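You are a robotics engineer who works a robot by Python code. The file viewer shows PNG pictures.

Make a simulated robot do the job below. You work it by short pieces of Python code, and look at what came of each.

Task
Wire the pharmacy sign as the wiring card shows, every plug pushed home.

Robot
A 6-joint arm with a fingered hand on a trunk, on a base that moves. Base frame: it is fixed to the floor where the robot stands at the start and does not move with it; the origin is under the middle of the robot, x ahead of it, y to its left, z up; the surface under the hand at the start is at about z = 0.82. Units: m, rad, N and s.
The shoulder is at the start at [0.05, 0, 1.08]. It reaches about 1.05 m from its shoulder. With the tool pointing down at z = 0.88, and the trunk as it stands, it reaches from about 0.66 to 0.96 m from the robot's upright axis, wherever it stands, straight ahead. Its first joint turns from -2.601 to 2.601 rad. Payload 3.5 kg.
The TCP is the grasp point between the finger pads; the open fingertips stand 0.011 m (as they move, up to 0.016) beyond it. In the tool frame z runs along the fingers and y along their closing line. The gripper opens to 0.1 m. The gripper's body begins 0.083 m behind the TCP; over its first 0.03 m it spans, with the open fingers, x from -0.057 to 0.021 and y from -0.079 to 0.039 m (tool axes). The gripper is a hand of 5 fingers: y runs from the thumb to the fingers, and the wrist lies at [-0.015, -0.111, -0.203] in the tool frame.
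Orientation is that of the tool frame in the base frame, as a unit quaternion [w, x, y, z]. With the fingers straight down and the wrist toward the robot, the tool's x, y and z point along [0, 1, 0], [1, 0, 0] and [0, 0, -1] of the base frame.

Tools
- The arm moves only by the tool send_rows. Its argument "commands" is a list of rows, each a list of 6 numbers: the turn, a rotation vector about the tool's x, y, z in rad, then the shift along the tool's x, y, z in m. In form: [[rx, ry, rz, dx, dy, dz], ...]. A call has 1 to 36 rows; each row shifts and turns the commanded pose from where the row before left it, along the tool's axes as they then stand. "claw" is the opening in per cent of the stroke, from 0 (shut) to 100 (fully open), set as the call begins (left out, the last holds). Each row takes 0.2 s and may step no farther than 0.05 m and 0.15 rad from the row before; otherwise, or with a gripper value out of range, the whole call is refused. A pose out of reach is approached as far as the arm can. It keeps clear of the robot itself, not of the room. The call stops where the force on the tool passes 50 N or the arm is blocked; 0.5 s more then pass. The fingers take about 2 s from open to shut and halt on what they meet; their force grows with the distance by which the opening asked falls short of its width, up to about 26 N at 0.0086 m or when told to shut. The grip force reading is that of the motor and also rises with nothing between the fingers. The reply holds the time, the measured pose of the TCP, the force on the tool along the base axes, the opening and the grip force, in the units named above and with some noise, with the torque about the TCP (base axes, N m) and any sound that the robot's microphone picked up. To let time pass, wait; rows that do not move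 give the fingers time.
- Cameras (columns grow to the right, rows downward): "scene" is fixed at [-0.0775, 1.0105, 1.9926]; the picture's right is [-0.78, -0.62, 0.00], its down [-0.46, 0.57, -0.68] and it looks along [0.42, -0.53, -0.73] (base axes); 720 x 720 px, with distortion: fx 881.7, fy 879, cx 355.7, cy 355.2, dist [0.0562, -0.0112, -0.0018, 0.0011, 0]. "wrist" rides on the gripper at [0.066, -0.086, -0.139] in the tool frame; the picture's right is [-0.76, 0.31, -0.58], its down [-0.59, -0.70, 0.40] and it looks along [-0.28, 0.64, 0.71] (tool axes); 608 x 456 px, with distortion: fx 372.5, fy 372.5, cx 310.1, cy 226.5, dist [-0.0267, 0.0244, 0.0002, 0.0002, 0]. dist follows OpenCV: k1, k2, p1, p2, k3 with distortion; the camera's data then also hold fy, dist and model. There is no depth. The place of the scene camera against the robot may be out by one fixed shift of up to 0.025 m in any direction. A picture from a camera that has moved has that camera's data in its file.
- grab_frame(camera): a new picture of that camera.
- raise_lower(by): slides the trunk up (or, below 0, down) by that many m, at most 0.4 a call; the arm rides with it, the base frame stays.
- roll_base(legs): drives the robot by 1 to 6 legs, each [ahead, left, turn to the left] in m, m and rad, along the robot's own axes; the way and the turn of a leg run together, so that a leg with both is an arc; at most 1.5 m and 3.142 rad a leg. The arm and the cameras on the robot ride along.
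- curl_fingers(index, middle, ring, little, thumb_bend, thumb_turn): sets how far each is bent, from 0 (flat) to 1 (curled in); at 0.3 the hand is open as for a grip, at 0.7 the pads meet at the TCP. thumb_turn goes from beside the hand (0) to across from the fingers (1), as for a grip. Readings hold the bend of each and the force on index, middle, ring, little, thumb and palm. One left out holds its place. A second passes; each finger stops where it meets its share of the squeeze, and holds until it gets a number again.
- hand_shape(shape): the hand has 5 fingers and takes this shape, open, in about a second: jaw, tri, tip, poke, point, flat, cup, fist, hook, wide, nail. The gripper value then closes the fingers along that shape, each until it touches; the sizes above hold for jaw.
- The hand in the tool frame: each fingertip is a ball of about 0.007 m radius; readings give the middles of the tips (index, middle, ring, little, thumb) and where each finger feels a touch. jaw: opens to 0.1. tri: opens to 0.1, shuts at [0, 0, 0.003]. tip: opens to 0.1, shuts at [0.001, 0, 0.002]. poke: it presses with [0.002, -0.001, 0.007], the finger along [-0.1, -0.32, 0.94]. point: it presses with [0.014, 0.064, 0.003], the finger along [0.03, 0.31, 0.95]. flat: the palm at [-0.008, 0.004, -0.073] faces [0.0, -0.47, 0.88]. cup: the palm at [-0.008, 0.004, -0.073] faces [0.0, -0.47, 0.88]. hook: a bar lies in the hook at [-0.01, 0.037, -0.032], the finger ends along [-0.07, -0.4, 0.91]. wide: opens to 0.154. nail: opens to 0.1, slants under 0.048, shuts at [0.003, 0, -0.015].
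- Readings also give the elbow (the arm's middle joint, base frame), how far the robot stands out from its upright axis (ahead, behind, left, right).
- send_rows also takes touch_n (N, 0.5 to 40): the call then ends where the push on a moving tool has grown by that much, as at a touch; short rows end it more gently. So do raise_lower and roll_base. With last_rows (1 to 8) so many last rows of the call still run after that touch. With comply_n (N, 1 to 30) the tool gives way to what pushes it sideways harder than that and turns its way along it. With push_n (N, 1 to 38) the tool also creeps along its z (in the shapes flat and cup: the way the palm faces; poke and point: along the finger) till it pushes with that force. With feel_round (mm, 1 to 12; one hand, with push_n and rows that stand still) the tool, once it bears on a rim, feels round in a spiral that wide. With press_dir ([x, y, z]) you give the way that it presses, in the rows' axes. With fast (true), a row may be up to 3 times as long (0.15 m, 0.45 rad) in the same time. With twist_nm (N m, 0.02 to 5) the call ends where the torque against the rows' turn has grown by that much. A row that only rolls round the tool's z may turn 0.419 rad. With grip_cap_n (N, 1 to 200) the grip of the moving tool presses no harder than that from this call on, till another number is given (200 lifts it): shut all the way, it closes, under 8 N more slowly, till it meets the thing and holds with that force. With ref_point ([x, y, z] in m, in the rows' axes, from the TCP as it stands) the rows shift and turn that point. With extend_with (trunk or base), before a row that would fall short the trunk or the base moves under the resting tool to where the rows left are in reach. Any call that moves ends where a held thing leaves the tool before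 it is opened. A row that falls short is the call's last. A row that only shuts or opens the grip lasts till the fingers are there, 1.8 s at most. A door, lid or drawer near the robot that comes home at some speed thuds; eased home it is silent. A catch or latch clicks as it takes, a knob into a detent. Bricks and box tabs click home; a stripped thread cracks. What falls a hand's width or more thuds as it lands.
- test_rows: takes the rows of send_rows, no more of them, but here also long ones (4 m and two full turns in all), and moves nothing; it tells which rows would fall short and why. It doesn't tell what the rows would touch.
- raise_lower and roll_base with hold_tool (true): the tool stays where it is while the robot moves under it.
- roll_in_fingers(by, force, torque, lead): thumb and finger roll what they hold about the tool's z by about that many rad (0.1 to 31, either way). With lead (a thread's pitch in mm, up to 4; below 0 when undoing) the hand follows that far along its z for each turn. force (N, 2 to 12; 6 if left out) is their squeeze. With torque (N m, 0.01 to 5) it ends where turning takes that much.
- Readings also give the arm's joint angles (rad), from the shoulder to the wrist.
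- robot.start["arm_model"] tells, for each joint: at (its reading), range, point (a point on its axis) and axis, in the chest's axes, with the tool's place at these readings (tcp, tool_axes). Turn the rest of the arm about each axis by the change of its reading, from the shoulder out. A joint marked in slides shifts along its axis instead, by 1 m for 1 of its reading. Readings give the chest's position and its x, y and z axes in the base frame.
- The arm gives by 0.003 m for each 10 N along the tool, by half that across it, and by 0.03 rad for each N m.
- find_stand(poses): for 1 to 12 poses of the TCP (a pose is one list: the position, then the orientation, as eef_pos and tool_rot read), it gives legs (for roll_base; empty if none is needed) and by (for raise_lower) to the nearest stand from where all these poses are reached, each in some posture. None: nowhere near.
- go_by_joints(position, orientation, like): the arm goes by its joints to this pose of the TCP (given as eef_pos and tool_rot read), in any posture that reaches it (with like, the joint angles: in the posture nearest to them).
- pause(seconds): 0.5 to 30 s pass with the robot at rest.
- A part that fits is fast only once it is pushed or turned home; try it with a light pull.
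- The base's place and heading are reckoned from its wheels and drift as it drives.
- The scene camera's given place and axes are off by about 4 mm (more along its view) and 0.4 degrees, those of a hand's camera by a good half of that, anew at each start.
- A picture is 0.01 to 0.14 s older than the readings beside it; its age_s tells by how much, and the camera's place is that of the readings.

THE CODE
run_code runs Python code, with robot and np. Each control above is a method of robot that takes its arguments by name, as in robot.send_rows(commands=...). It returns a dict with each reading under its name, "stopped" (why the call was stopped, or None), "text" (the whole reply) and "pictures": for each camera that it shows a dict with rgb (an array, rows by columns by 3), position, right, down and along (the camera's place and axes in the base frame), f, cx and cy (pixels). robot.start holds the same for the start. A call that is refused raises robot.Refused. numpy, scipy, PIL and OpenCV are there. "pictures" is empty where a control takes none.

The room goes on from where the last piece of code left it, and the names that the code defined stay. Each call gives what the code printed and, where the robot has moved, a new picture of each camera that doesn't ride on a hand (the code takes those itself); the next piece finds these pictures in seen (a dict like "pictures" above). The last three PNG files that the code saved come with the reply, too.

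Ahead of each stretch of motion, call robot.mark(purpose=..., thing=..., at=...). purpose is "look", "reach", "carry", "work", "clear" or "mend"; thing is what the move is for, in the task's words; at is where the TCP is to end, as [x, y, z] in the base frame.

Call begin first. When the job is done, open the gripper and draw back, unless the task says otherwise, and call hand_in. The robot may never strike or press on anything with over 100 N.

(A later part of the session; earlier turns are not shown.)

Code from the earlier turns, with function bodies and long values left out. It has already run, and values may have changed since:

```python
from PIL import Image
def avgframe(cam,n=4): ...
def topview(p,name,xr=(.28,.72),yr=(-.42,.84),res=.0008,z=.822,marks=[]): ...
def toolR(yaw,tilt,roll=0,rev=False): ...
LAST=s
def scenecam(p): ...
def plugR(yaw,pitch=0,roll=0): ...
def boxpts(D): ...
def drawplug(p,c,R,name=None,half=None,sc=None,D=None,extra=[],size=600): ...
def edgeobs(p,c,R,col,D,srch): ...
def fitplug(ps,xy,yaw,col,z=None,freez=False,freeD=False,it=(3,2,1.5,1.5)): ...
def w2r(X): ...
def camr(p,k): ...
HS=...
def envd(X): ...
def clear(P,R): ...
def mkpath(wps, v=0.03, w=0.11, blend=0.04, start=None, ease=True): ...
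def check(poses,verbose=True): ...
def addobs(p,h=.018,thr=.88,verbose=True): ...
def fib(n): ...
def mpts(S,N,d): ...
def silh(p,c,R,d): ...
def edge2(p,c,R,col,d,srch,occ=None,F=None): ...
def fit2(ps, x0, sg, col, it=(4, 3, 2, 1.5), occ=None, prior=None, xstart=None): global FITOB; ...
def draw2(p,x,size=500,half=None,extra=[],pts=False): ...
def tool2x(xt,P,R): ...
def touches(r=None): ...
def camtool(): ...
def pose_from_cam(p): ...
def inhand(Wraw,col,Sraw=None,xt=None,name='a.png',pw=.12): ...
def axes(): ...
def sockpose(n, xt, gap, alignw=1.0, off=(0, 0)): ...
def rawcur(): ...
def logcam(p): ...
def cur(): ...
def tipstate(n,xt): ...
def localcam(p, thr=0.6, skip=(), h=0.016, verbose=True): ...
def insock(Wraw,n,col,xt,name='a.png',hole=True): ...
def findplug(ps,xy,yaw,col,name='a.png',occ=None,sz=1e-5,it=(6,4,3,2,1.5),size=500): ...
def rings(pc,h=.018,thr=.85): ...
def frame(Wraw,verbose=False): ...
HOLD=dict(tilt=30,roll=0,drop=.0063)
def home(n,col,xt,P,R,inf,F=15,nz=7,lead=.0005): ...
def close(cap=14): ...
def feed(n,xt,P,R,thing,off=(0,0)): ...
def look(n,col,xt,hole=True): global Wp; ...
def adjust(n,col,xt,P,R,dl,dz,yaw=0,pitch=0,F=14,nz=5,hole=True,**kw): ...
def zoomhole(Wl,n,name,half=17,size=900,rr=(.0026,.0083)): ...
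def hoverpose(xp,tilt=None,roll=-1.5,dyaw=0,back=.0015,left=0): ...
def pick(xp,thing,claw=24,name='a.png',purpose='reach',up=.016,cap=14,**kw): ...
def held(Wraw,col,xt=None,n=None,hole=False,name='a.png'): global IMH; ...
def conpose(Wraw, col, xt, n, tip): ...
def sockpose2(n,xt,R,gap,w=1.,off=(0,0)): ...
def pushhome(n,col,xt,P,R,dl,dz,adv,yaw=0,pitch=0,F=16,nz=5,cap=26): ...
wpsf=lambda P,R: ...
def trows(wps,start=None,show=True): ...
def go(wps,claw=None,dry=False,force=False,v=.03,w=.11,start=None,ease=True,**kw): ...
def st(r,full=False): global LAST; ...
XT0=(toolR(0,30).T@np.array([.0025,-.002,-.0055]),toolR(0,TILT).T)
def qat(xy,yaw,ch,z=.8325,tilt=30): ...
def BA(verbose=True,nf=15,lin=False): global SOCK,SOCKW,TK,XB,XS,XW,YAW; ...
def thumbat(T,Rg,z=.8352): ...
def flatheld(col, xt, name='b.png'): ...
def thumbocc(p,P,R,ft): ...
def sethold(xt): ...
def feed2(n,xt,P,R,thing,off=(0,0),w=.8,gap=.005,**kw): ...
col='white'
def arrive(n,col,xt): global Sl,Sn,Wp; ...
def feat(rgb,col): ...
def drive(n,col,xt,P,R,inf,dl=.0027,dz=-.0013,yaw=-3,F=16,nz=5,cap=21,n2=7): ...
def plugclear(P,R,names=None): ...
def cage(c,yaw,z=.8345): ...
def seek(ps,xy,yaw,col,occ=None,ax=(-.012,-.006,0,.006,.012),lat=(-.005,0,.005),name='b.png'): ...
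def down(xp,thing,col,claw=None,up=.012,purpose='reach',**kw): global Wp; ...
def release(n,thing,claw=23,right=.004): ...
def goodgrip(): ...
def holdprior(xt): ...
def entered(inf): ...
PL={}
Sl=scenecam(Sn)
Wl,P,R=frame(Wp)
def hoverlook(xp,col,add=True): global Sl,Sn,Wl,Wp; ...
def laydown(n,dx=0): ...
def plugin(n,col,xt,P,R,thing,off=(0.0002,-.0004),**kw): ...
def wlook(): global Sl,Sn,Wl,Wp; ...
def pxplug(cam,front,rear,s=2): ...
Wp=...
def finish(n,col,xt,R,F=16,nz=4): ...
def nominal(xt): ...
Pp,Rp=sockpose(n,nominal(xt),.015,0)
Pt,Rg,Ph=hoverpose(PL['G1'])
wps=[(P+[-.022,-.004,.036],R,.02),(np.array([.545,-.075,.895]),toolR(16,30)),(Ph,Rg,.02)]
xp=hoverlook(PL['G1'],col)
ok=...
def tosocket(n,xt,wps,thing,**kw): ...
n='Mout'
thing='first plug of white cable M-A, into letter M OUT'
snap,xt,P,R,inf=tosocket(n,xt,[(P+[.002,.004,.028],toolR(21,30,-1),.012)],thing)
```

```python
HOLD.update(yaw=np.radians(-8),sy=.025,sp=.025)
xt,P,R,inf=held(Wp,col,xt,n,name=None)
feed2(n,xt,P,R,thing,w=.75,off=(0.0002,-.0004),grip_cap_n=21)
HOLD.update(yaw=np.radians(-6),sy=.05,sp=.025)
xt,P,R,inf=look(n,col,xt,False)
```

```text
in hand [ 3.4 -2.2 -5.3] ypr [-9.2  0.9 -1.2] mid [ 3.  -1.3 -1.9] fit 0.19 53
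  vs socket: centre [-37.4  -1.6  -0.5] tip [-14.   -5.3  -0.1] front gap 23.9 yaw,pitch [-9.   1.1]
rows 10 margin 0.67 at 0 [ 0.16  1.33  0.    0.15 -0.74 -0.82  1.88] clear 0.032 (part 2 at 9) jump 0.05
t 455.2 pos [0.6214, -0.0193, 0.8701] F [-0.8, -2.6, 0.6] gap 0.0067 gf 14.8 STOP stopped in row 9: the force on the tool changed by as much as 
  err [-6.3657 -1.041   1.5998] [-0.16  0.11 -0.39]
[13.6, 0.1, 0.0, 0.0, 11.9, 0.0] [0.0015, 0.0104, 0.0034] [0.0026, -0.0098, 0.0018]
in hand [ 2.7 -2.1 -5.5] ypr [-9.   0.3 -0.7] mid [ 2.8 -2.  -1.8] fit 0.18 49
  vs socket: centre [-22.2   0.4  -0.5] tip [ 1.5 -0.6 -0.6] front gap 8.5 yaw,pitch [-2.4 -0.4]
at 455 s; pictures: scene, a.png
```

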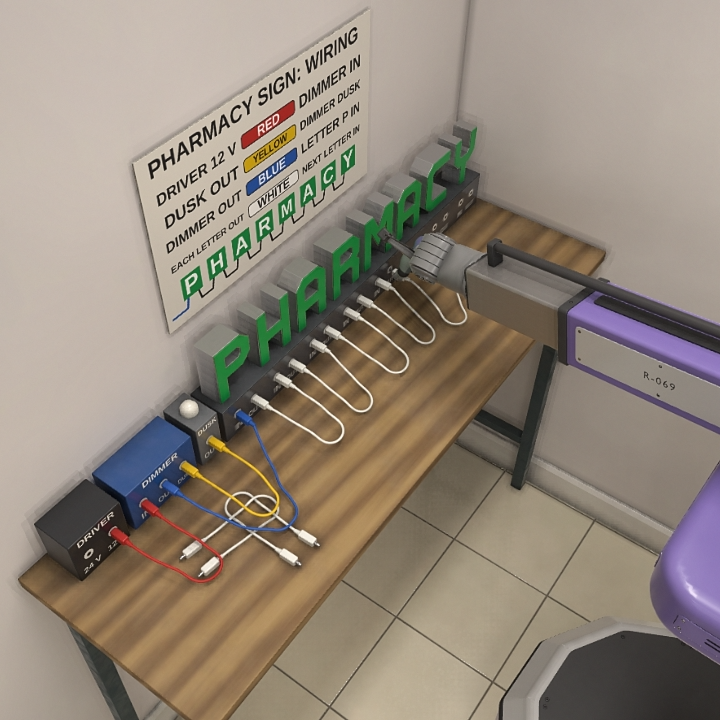

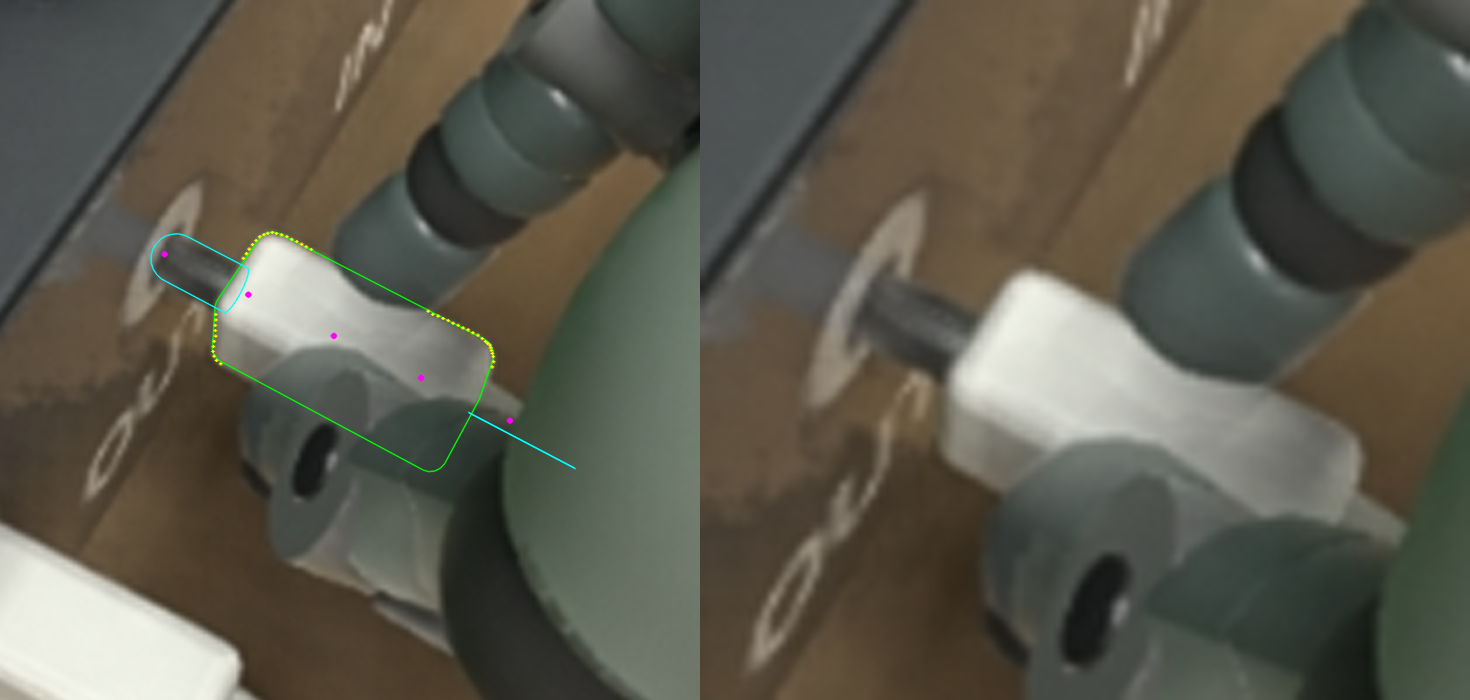

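```python
snap,xt,P,R,inf=drive(n,col,xt,P,R,inf,dl=.0016,yaw=-6,nz=6);print(snap)
```

```text
t 458.4 pos [0.635, -0.0175, 0.8714] F [-16.1, -0.4, 1.2] gap 0.0086 gf 21.0 
    mean force: [-11.28, -2.85, 2.34] | heard: snap
[20.5, 0.0, 0.0, 0.0, 19.6, 0.1] [0.0015, 0.0104, 0.0034] [-0.0007, -0.0085, 0.0018]
in hand [-0.4 -2.4 -5.3] ypr [-4.2 -4.8 -0.3] mid [ 1.3 -2.2 -2.2] fit 0.16 24
  vs socket: centre [-14.3   0.9   1.4] tip [ 9.2 -0.7 -1. ] front gap 0.7 yaw,pitch [-3.9 -5.7]
True
at 458 s; pictures: scene, a.png
```

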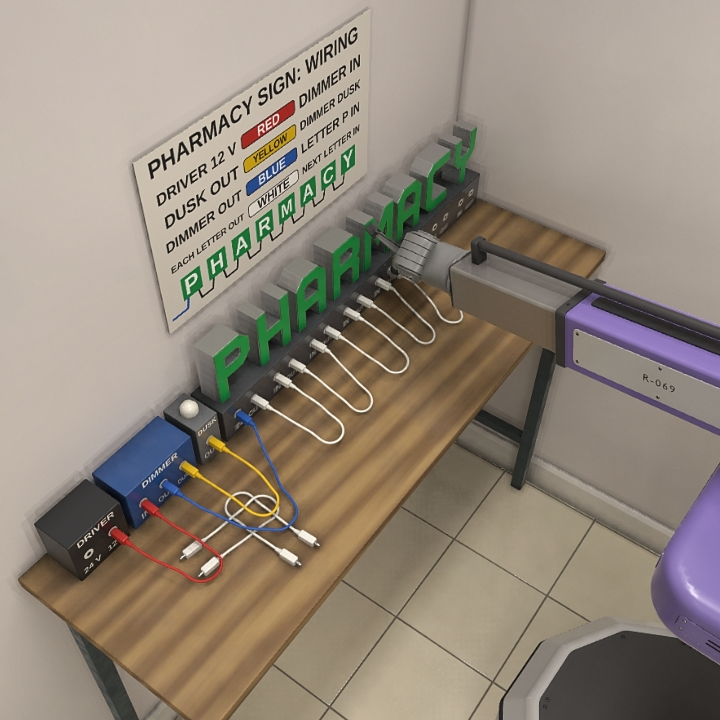

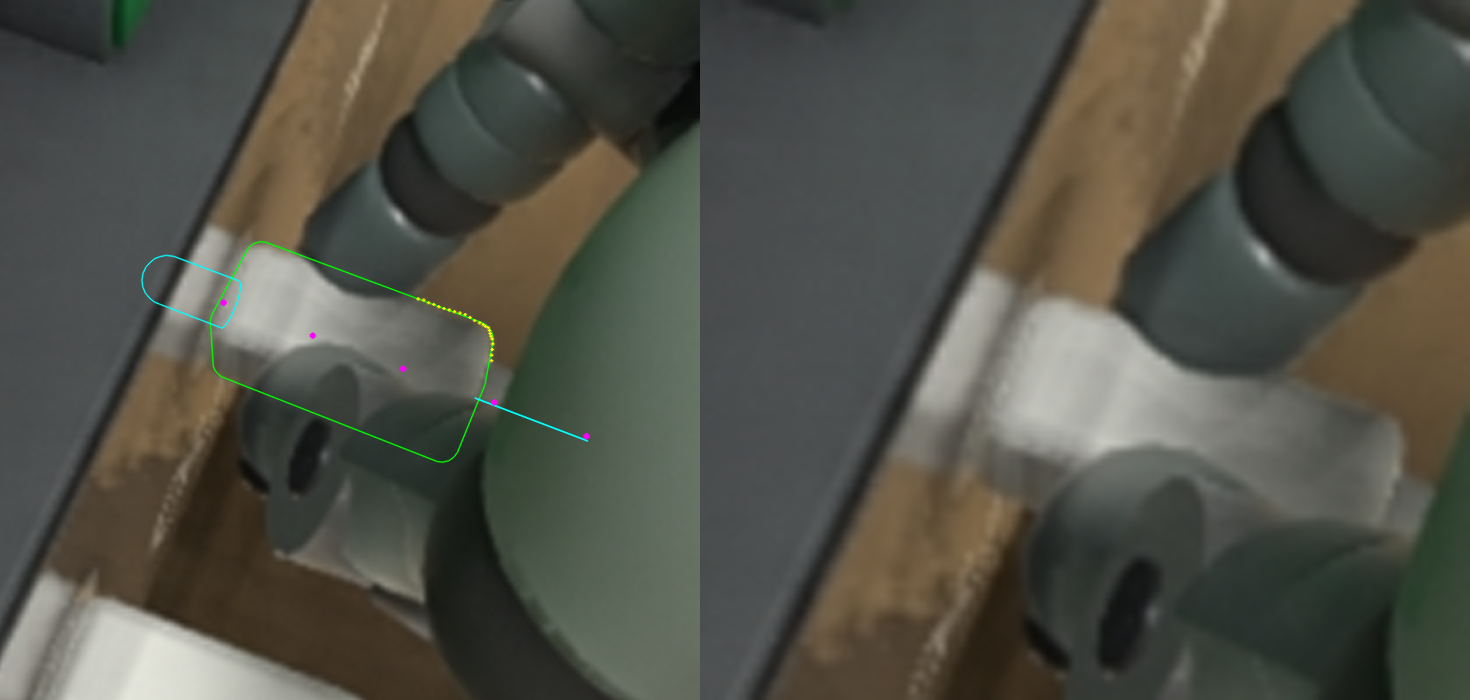

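```python
Image.fromarray(Wp['rgb']).resize((1216,912),Image.BICUBIC).save('c.png')
```

```text
at 458 s; pictures: c.png
```

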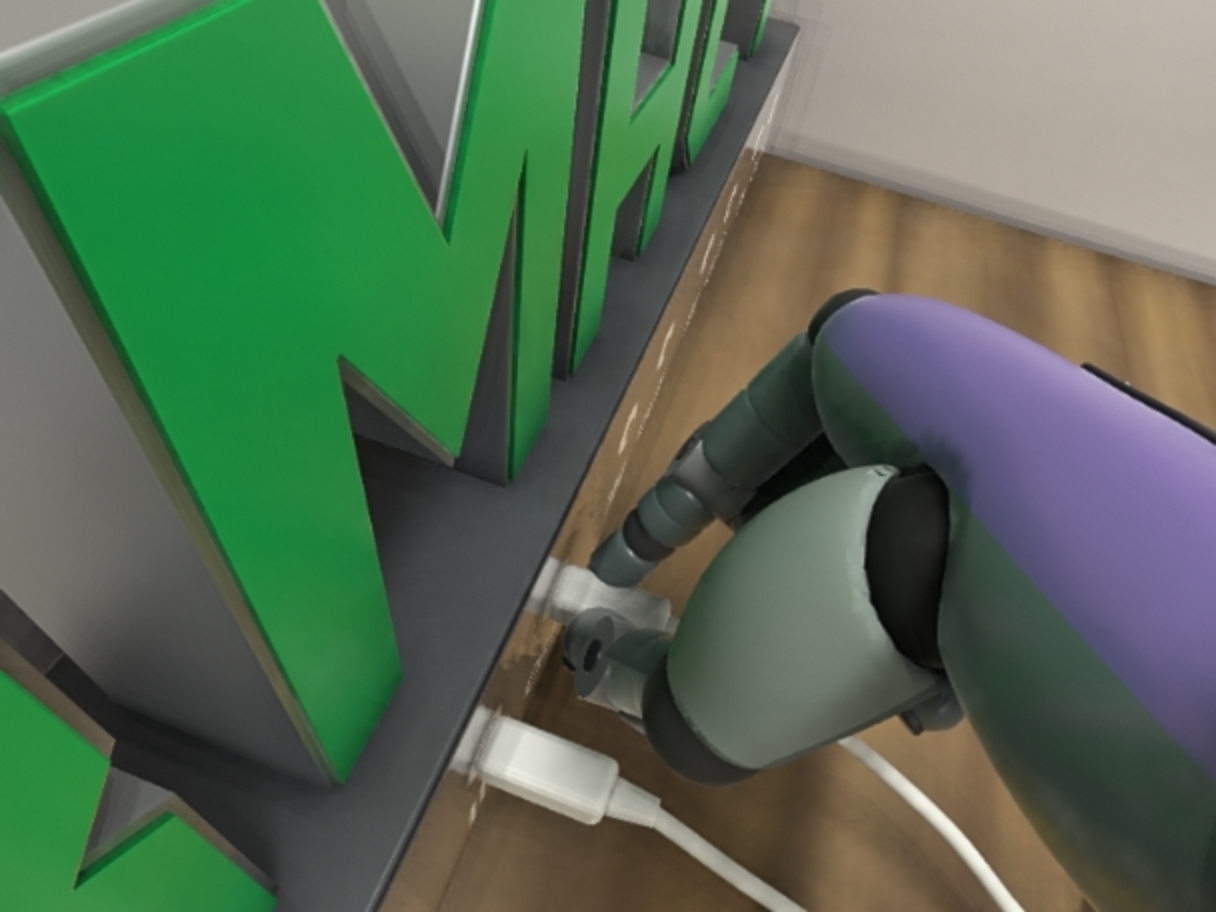

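```python
P,R=release('Mout',thing,right=.004)
thing='second plug of white cable M-A'
Pw=np.array([.535,-.118,.893]);Rw=toolR(4,30,-1)
robot.mark(purpose='reach',thing=thing,at=[.57,-.125,.833])
go([(P+[-.022,-.002,.036],R,.02),(Pw+[.025,.025,.012],Rw),(Pw,Rw,.02)],claw=27)
P,R=wlook()
```

```text
t 459.7 pos [0.6349, -0.0209, 0.8685] F [-0.5, 0.1, 0.0] gap 0.0256 gf 0.1 
[0.0006, 0.0193, 0.0042] [-0.0006, -0.0199, 0.0014] [0.0, 0.1, 0.1, 0.0, 0.0, 0.1]
rows 10 margin 0.50 at 9 [ 0.34  1.35  0.    0.1  -0.65 -0.72  1.69] clear 0.020 (part 2 at 0) jump 0.04
t 462.1 pos [0.5355, -0.1185, 0.8944] F [-0.4, -0.5, -0.4] gap 0.0273 gf 0.1 
  err [-0.6196  0.1704 -0.0823] [ 0.12  0.09 -0.16]
at 462 s; pictures: scene, c.png
```

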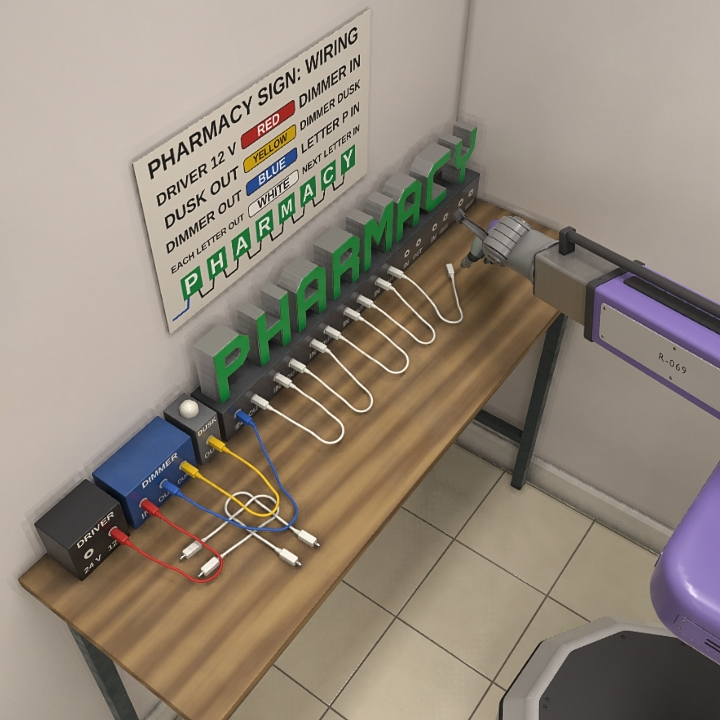

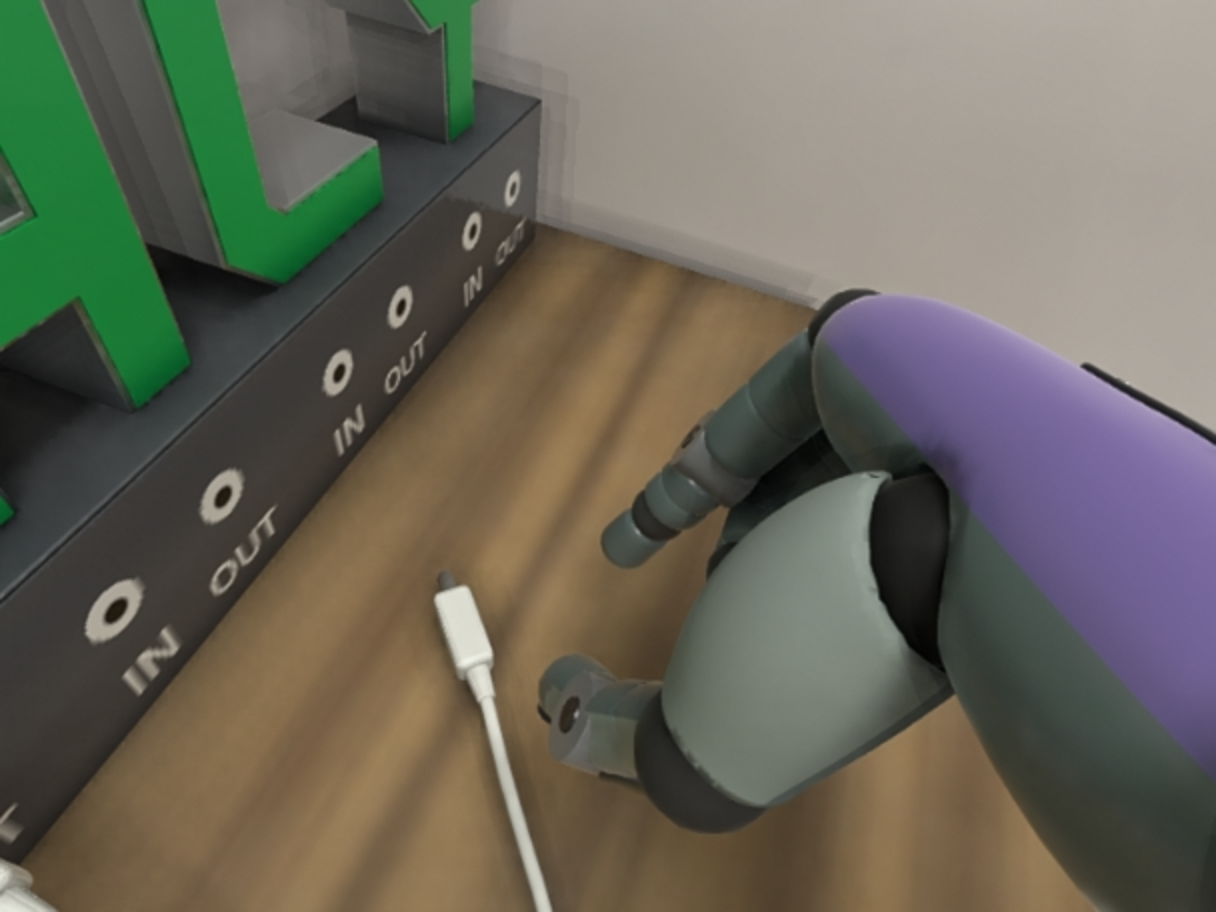

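```python
xy,y=pxplug(Wl,(451,591),(476,667));print(xy,y)
xq=seek([Wl,Sl],xy,y,col,ax=(-.004,0,.004),lat=(-.003,0,.003),name='a.png')
Pt,Rg,Ph=hoverpose(xq,dyaw=4);print(clear(Pt,Rg),plugclear(Pt,Rg,['Mout']),plugclear(Ph,Rg,['Mout']))
robot.mark(purpose='reach',thing=thing,at=Pt.tolist())
go([(Ph,Rg,.02)],w=.13);xp=hoverlook(xq,col)
ok,xq=down(xp,thing,col,up=.014,back=.0015,left=.0008,dyaw=4)
if ok:
    ok=close(21);xt=flatheld(col,XT0,'a.png');holdprior(xt);print(goodgrip())
```

```text
[ 0.5804 -0.1283] -44.52048681438248
plug [ 0.5805 -0.1284  0.8258] yaw -43.5 0.09 118
(np.float64(0.00902531093564741), 7) (np.float64(0.0314), 'Mout', 3, 0.06) (np.float64(0.0439), 'Mout', 8, 0.06)
rows 9 margin 0.52 at 0 [ 0.33  1.34  0.    0.1  -0.67 -0.75  1.73] clear 0.031 (part 2 at 8) jump 0.14
t 464.2 pos [0.5583, -0.1036, 0.8635] F [-0.6, 0.7, 0.2] gap 0.0273 gf 0.1 
  err [0.564  0.2285 0.5491] [-0.05 -0.18  0.32]
plug [ 0.5795 -0.1279  0.8258] yaw -43.6 0.23 108
rows 13 margin 0.43 at 12 [ 0.2   1.3   0.    0.24 -0.86 -1.32  2.47] clear 0.003 (part 7 at 12) jump 0.01
t 467.3 pos [0.5765, -0.1266, 0.8318] F [-0.5, 0.6, 1.7] gap 0.0257 gf 0.1 STOP stopped in row 13: the force on the tool changed by as much as
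  err [ 0.386  -0.9967  6.4149] [ 0.18 -0.11  0.  ]
plug [ 0.5799 -0.1281  0.8258] yaw -43.6 0.2 82
z 0.8327 hand off [ 0.5 -0.9  0.9] dyaw -0.0 [0.0, 0.0, 0.1, 0.0, 1.7, 0.1] [-0.0001, 0.02, 0.0042] [0.0002, -0.021, 0.0027]
t 469.7 pos [0.5765, -0.1253, 0.8313] F [0.8, 0.9, 2.8] gap 0.0112 gf 11.8 
[6.7, 0.0, 0.0, 0.1, 7.6, 0.0] [0.001, 0.0127, 0.0023] [0.0013, -0.0091, 0.0011]
flat in hand [ 2.2 -2.7 -3.9] ypr [0.  0.  1.6] z 0.8273 0.19 51
False
at 470 s; pictures: scene, c.png, b.png, a.png
```

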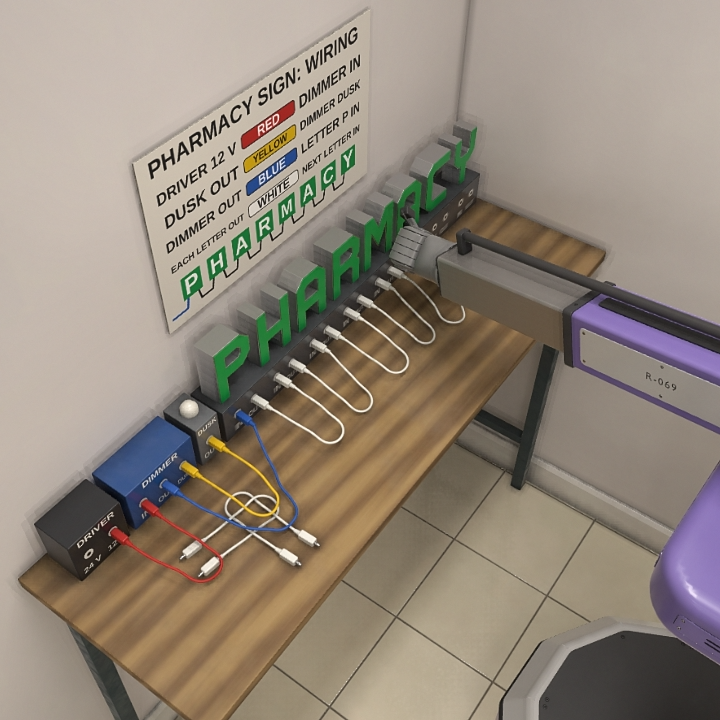

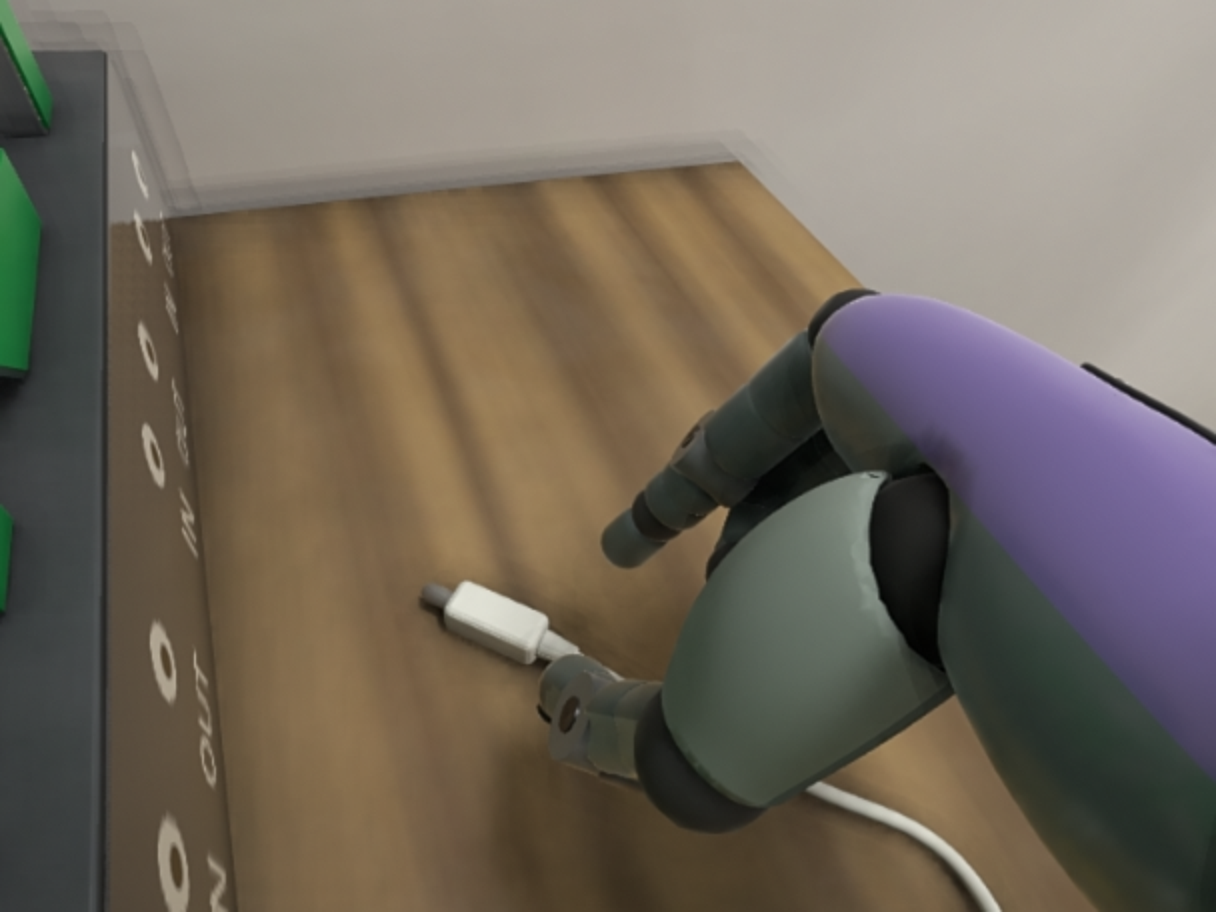

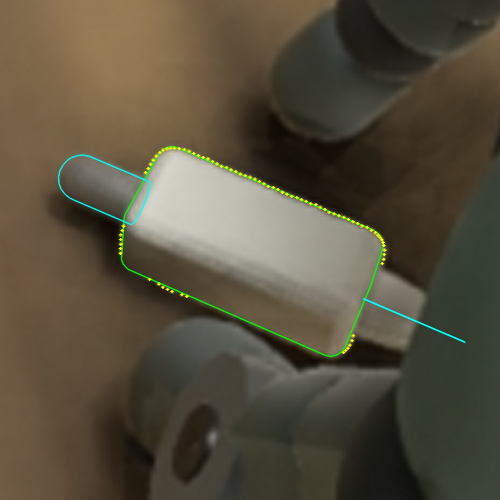

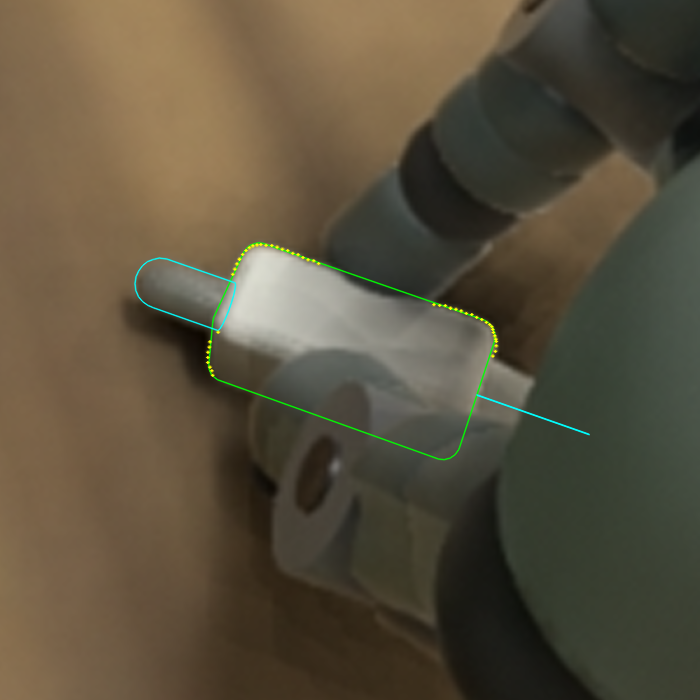

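```python
HOLD['drop']=.0043
n='A2in';thing='second plug of white cable M-A, into second letter A IN';P,R=cur()
Pp,Rp=sockpose(n,nominal(xt),.015,0)
robot.mark(purpose='carry',thing=thing,at=Pp.tolist())
go([(P+[.001,.004,.024],toolR(-33,30,-1),.012),(Pp+[-.010,-.006,.001],toolR(-3,30),.02),(Pp,Rp,.015)],grip_cap_n=21)
xt,P,R,inf=arrive(n,col,xt);Image.open('a.png').save('c.png');snap=False
if abs(inf['yaw'])<.09 and abs(inf['pitch'])<.06:snap,xt,P,R,inf=plugin(n,col,xt,P,R,thing,dl=.0022,yaw=-2.5,nz=6)
```

```text
rows 10 margin 0.45 at 0 [ 0.21  1.3   0.    0.24 -0.86 -1.32  2.45] clear 0.010 (part 7 at 0) jump 0.10
t 472.2 pos [0.605, -0.0786, 0.8689] F [0.1, -0.3, 0.1] gap 0.0002 gf 9.1 STOP stopped in row 10: the held thing left the tool; the commanded
  err [-3.908  -3.193   0.2804] [ 0.04  0.16 -3.12]
[0.0, 0.1, 0.1, 0.1, 0.1, 0.0] [0.0021, 0.0066, 0.0022] [0.0015, -0.008, 0.0038]
Traceback (most recent call last):
  File "code159", line 6, in <module>
    xt,P,R,inf=arrive(n,col,xt);Image.open('a.png').save('c.png');snap=False
               ~~~~~~^^^^^^^^^^
  File "code102", line 4, in arrive
    Wp=avgframe('wrist');addobs(Wp,verbose=False);o=held(Wp,col,xt,n);Image.fromarray(Wp['rgb']).resize((1216,912),Image.BICUBIC).save('c.png');return o
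                                                    ~~~~^^^^^^^^^^^^^
TypeError: unsupported operand type(s) for +: 'NoneType' and 'NoneType'
at 472 s; pictures: scene
```

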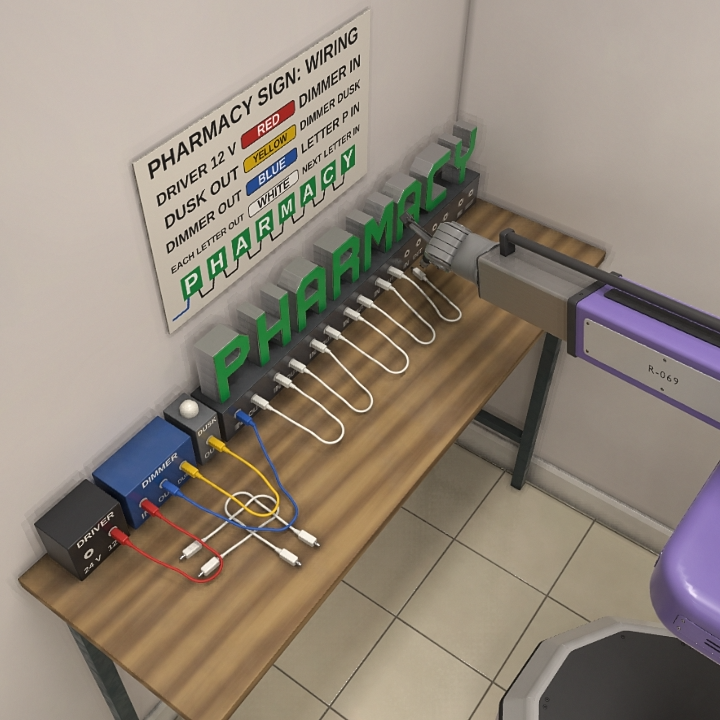

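```python
print(LAST['text'][:600])
P,R=wlook();topview(Sl,'b.png',xr=(.46,.68),yr=(-.2,.08),res=.0003)
```

```text
clock: 472.2
eef_pos: [0.605, -0.0786, 0.8689]
tool_rot: [0.0, 0.966, -0.008, 0.257]
ft_force: [0.1, -0.3, 0.1]
torque: [0.0, -0.02, -0.03]
finger_gap: 0.0002
grasp_force: 9.1
shape: tip
bend: [0.71, 0.93, 0.94, 0.96, 0.7, 1.0]
finger forces: [0.0, 0.1, 0.1, 0.1, 0.1, 0.0]
fingertips: [[0.0021, 0.0066, 0.0022], [-0.0085, -0.0115, -0.0359], [-0.0232, -0.0168, -0.041], [-0.0329, -0.0155, -0.0486], [0.0015, -0.008, 0.0038]]
joint angles: [0.23, 1.337, 0.0, 0.166, -0.733, -0.843, 1.894]
elbow: [0.3957, 0.0561, 1.0609]
joints allow a turn about the tool's z of: [1.745, -0.873]
trunk travel left (do
at 472 s; pictures: c.png, b.png
```

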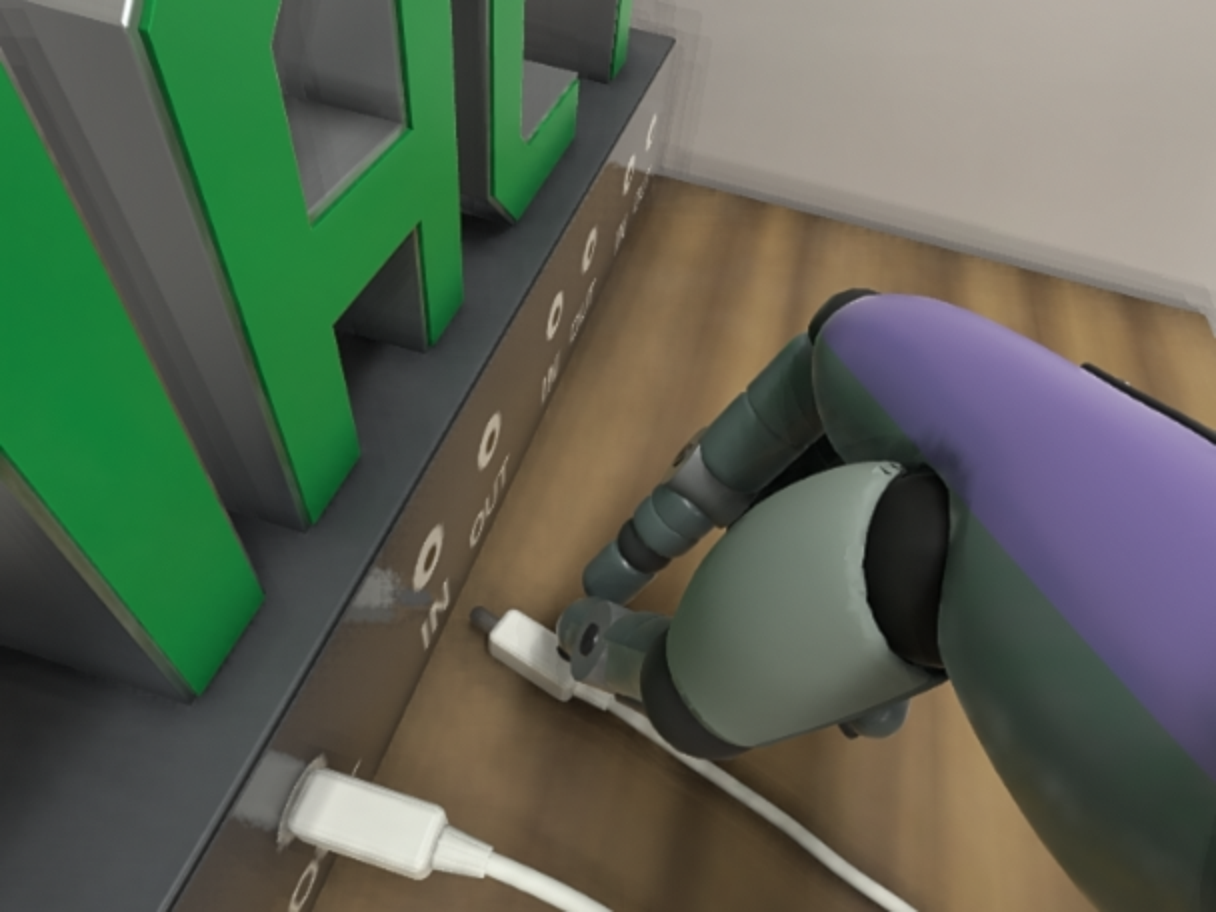

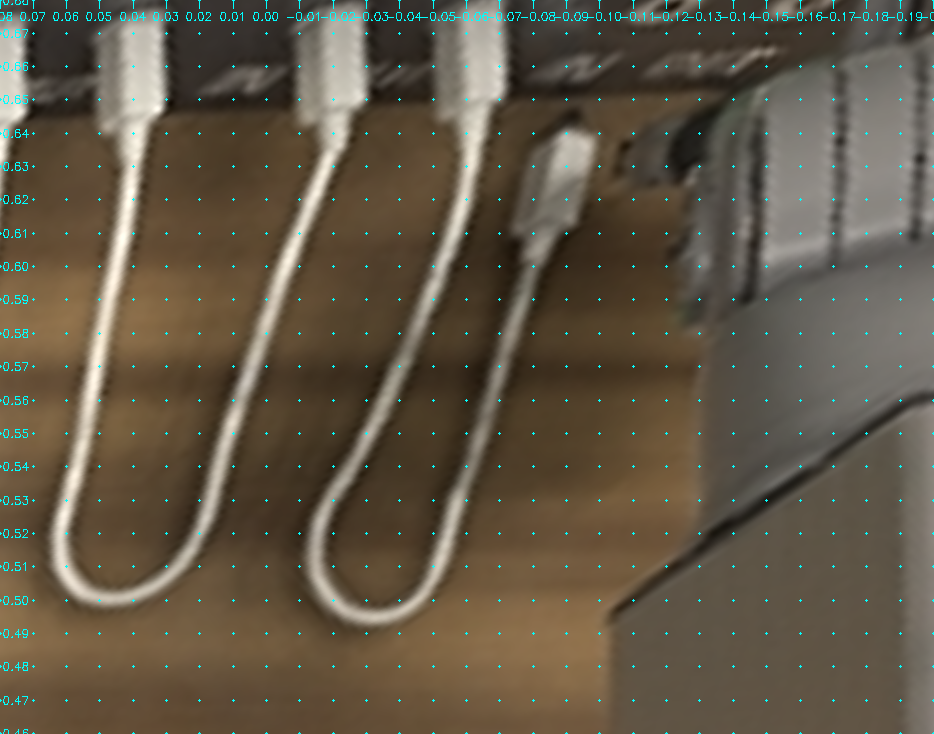

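```python
xy,y=pxplug(Wl,(500,632),(585,686));print(xy,y)
xq=seek([Wl],xy,y,col,[thumbocc(Wl,P,R,LAST['fingertips'])],ax=(-.004,0,.004),lat=(-.003,0,.003),name='a.png')
dy=float(np.clip(-6-np.degrees(xq[3]),0,10))
Pt,Rg,Ph=hoverpose(xq,dyaw=dy);print(dy,Pt,clear(Pt,Rg),plugclear(Pt,Rg,['Mout']),[round(envd(Pt+Rg@np.array(c))-r,3) for c,r in HS])
robot.mark(purpose='mend',thing='second plug of white cable M-A (pick it up again)',at=Pt.tolist())
go([(Pt+[-.004,0,.020],Rg,.008)],claw=27,w=.07);print(LAST['fingertips'][0],LAST['fingertips'][4])
Wp=avgframe('wrist');Wl,P,R=frame(Wp)
xp=seek([Wl],xq[:2],np.degrees(xq[3]),col,[thumbocc(Wl,P,R,LAST['fingertips'])],ax=(-.003,0,.003),lat=(-.003,0,.003),name='c.png')
ok,xq=down(xp,'second plug of white cable M-A (pick it up again)',col,up=.012,back=.0015,left=.0008,dyaw=dy,purpose='mend')
if ok:
    ok=close(21);xt=flatheld(col,XT0,'a.png');holdprior(xt);print(goodgrip())
```

```text
[ 0.6196 -0.0802] -13.483081416592189
plug [ 0.6215 -0.0818  0.8258] yaw -15.1 0.17 74
9.095476654500386 [ 0.6181 -0.0817  0.8327] (np.float64(0.00902531093564741), 7) (np.float64(0.0052), 'Mout', 8, 0.06) [np.float64(0.093), np.float64(0.078), np.float64(0.02), np.float64(0.062), np.float64(0.044), np.float64(0.048), np.float64(0.02), np.float64(0.009), np.float64(0.036)]
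rows 5 margin 0.65 at 4 [ 0.21  1.31  0.    0.19 -0.82 -0.9   2.03] clear 0.024 (part 2 at 4) jump 0.05
t 473.7 pos [0.6147, -0.0805, 0.8523] F [0.8, -0.9, 0.3] gap 0.026 gf 0.1 
  err [ 0.7756  0.5564 -0.221 ] [ 0.04 -0.07  0.1 ]
[0.0007, 0.02, 0.0049] [-0.0004, -0.0212, 0.003]
plug [ 0.6214 -0.0821  0.8258] yaw -14.5 0.13 75
rows 8 margin 0.61 at 7 [ 0.21  1.28  0.    0.2  -0.84 -0.87  2.06] clear 0.003 (part 7 at 7) jump 0.01
t 475.7 pos [0.6176, -0.0805, 0.833] F [1.0, 0.1, 1.0] gap 0.0271 gf 0.0 STOP stopped in row 7: the force on the tool changed by as much as 
  err [-0.2323 -0.8742  7.0622] [ 0.05 -0.01  0.1 ]
plug [ 0.6214 -0.0821  0.8258] yaw -14.5 0.16 98
z 0.8331 hand off [-0.6 -0.6  0.5] dyaw 0.0 [0.1, 0.0, 0.0, 0.0, 0.2, 0.1] [0.0007, 0.02, 0.0049] [-0.0004, -0.0212, 0.003]
t 478.3 pos [0.6172, -0.0814, 0.8324] F [0.4, -0.7, 2.2] gap 0.0086 gf 11.5 
[16.3, 0.1, 0.0, 0.1, 16.8, 0.0] [0.0009, 0.0126, 0.0028] [0.001, -0.0088, 0.002]
flat in hand [ 4.1 -3.  -4.8] ypr [-1.4 -0.   1.1] z 0.8273 0.18 58
True
at 478 s; pictures: scene, c.png, b.png, a.png
```

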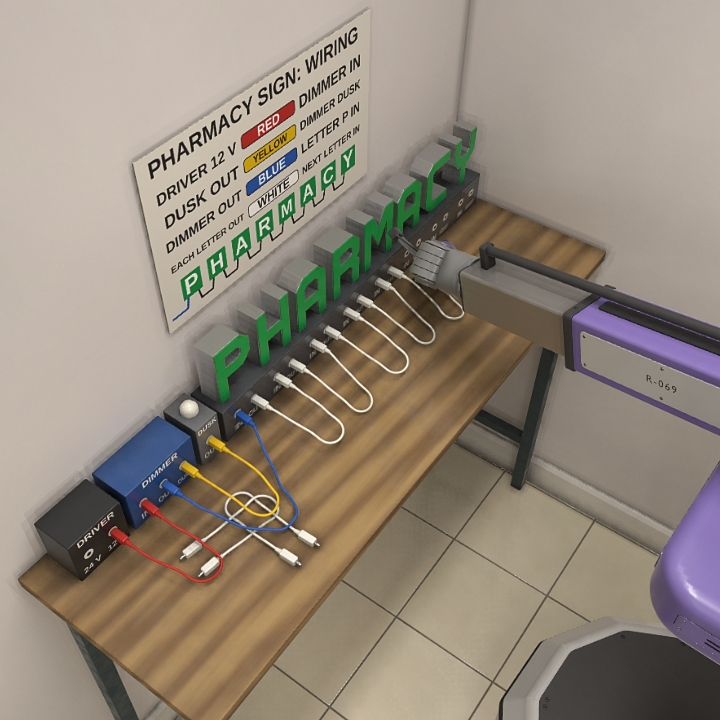

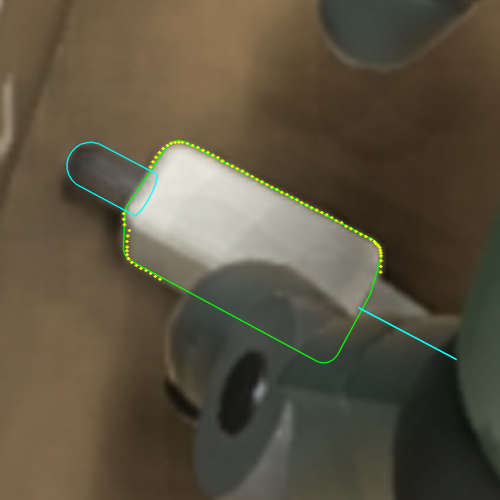

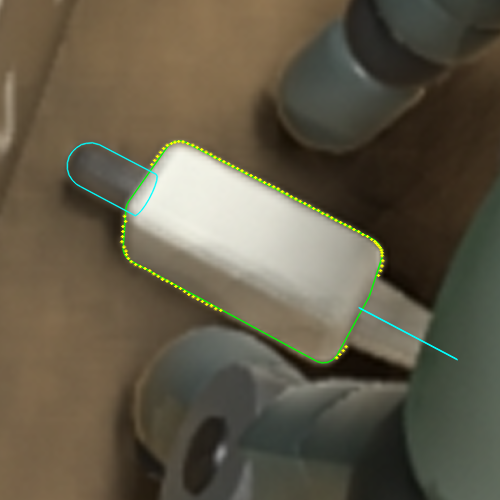

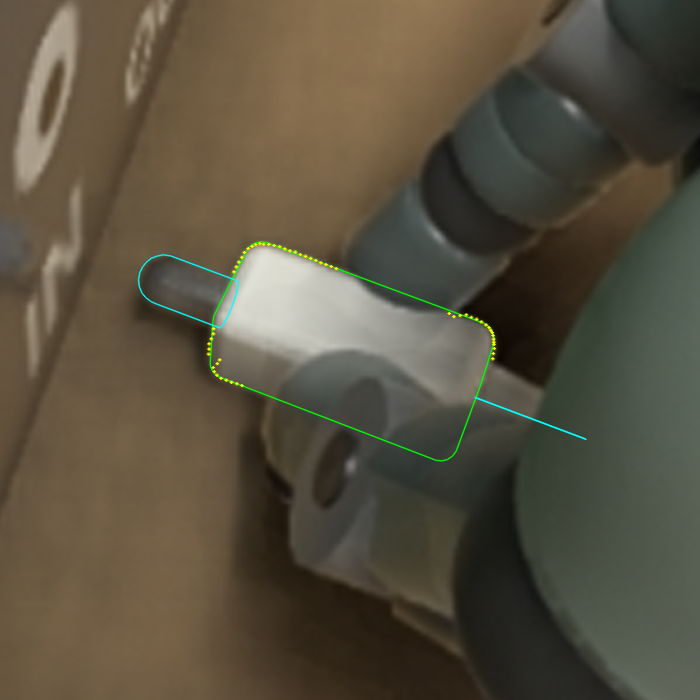

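```python
P,R=cur();Pp,Rp=sockpose(n,nominal(xt),.013,0)
robot.mark(purpose='carry',thing=thing,at=Pp.tolist())
go([(P+[-.005,.001,.018],toolR(-3,30,-1),.01),(Pp,Rp,.01)])
xt,P,R,inf=arrive(n,col,xt);Image.open('a.png').save('c.png');snap=False
if abs(inf['yaw'])<.09 and abs(inf['pitch'])<.06:snap,xt,P,R,inf=plugin(n,col,xt,P,R,thing,dl=.0022,yaw=-2.5,nz=6)
```

```text
rows 7 margin 0.62 at 0 [ 0.21  1.29  0.    0.19 -0.83 -0.87  2.04] clear 0.010 (part 7 at 0) jump 0.06
t 480.0 pos [0.6105, -0.0774, 0.8687] F [-0.4, 0.8, 0.1] gap 0.0168 gf 9.8 
  err [ 0.9596 -0.1297 -2.2718] [-0.07  0.25 -0.11]
[8.1, 0.0, 0.0, 0.0, 8.2, 0.0] [0.0009, 0.0126, 0.0028] [0.0012, -0.0088, 0.0026]
in hand [ 4.1 -2.6 -4.7] ypr [-2.  -0.4  0.6] mid [ 2.2 -1.6 -1.2] fit 0.17 56
  vs socket: centre [-35.5  -0.1  -1.6] tip [-11.9  -1.   -1.8] front gap 21.9 yaw,pitch [-2.1 -0.6]
rows 9 margin 0.67 at 0 [ 0.24  1.33  0.    0.17 -0.71 -0.79  1.82] clear 0.028 (part 2 at 8) jump 0.02
t 482.3 pos [0.6242, -0.0757, 0.8707] F [-1.6, -0.5, 0.4] gap 0.0085 gf 12.7 STOP stopped in row 9: the force on the tool changed by as much as 
  err [-5.4745  0.2931  1.12  ] [-0.03  0.01 -0.21]
[10.8, 0.0, 0.1, 0.0, 10.6, 0.1] [0.0019, 0.0131, 0.0029] [0.0012, -0.0088, 0.0026]
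in hand [ 4.3 -2.7 -4.8] ypr [-2.1 -0.1  1.9] mid [ 2.5 -2.9 -1.5] fit 0.2 57
  vs socket: centre [-21.4   0.1   0.3] tip [2.3 0.  0.4] front gap 7.7 yaw,pitch [-0.2  0.2]
t 485.6 pos [0.6333, -0.0747, 0.8715] F [-15.7, -1.3, 2.7] gap 0.0071 gf 21.0 
    mean force: [-12.95, -0.86, 2.42] | heard: snap
[20.2, 0.0, 0.0, 0.0, 19.7, 0.1] [0.0015, 0.0132, 0.0025] [0.0003, -0.0081, 0.0021]
in hand [ 1.6 -3.  -4.8] ypr [-0.5 -1.6  0.9] mid [ 1.4 -3.7 -2.4] fit 0.16 27
  vs socket: centre [-14.1   0.2   0.4] tip [ 9.6 -0.3 -0.3] front gap 0.4 yaw,pitch [-1.2 -1.5]
SNAP
at 486 s; pictures: scene, c.png, b.png, a.png
```

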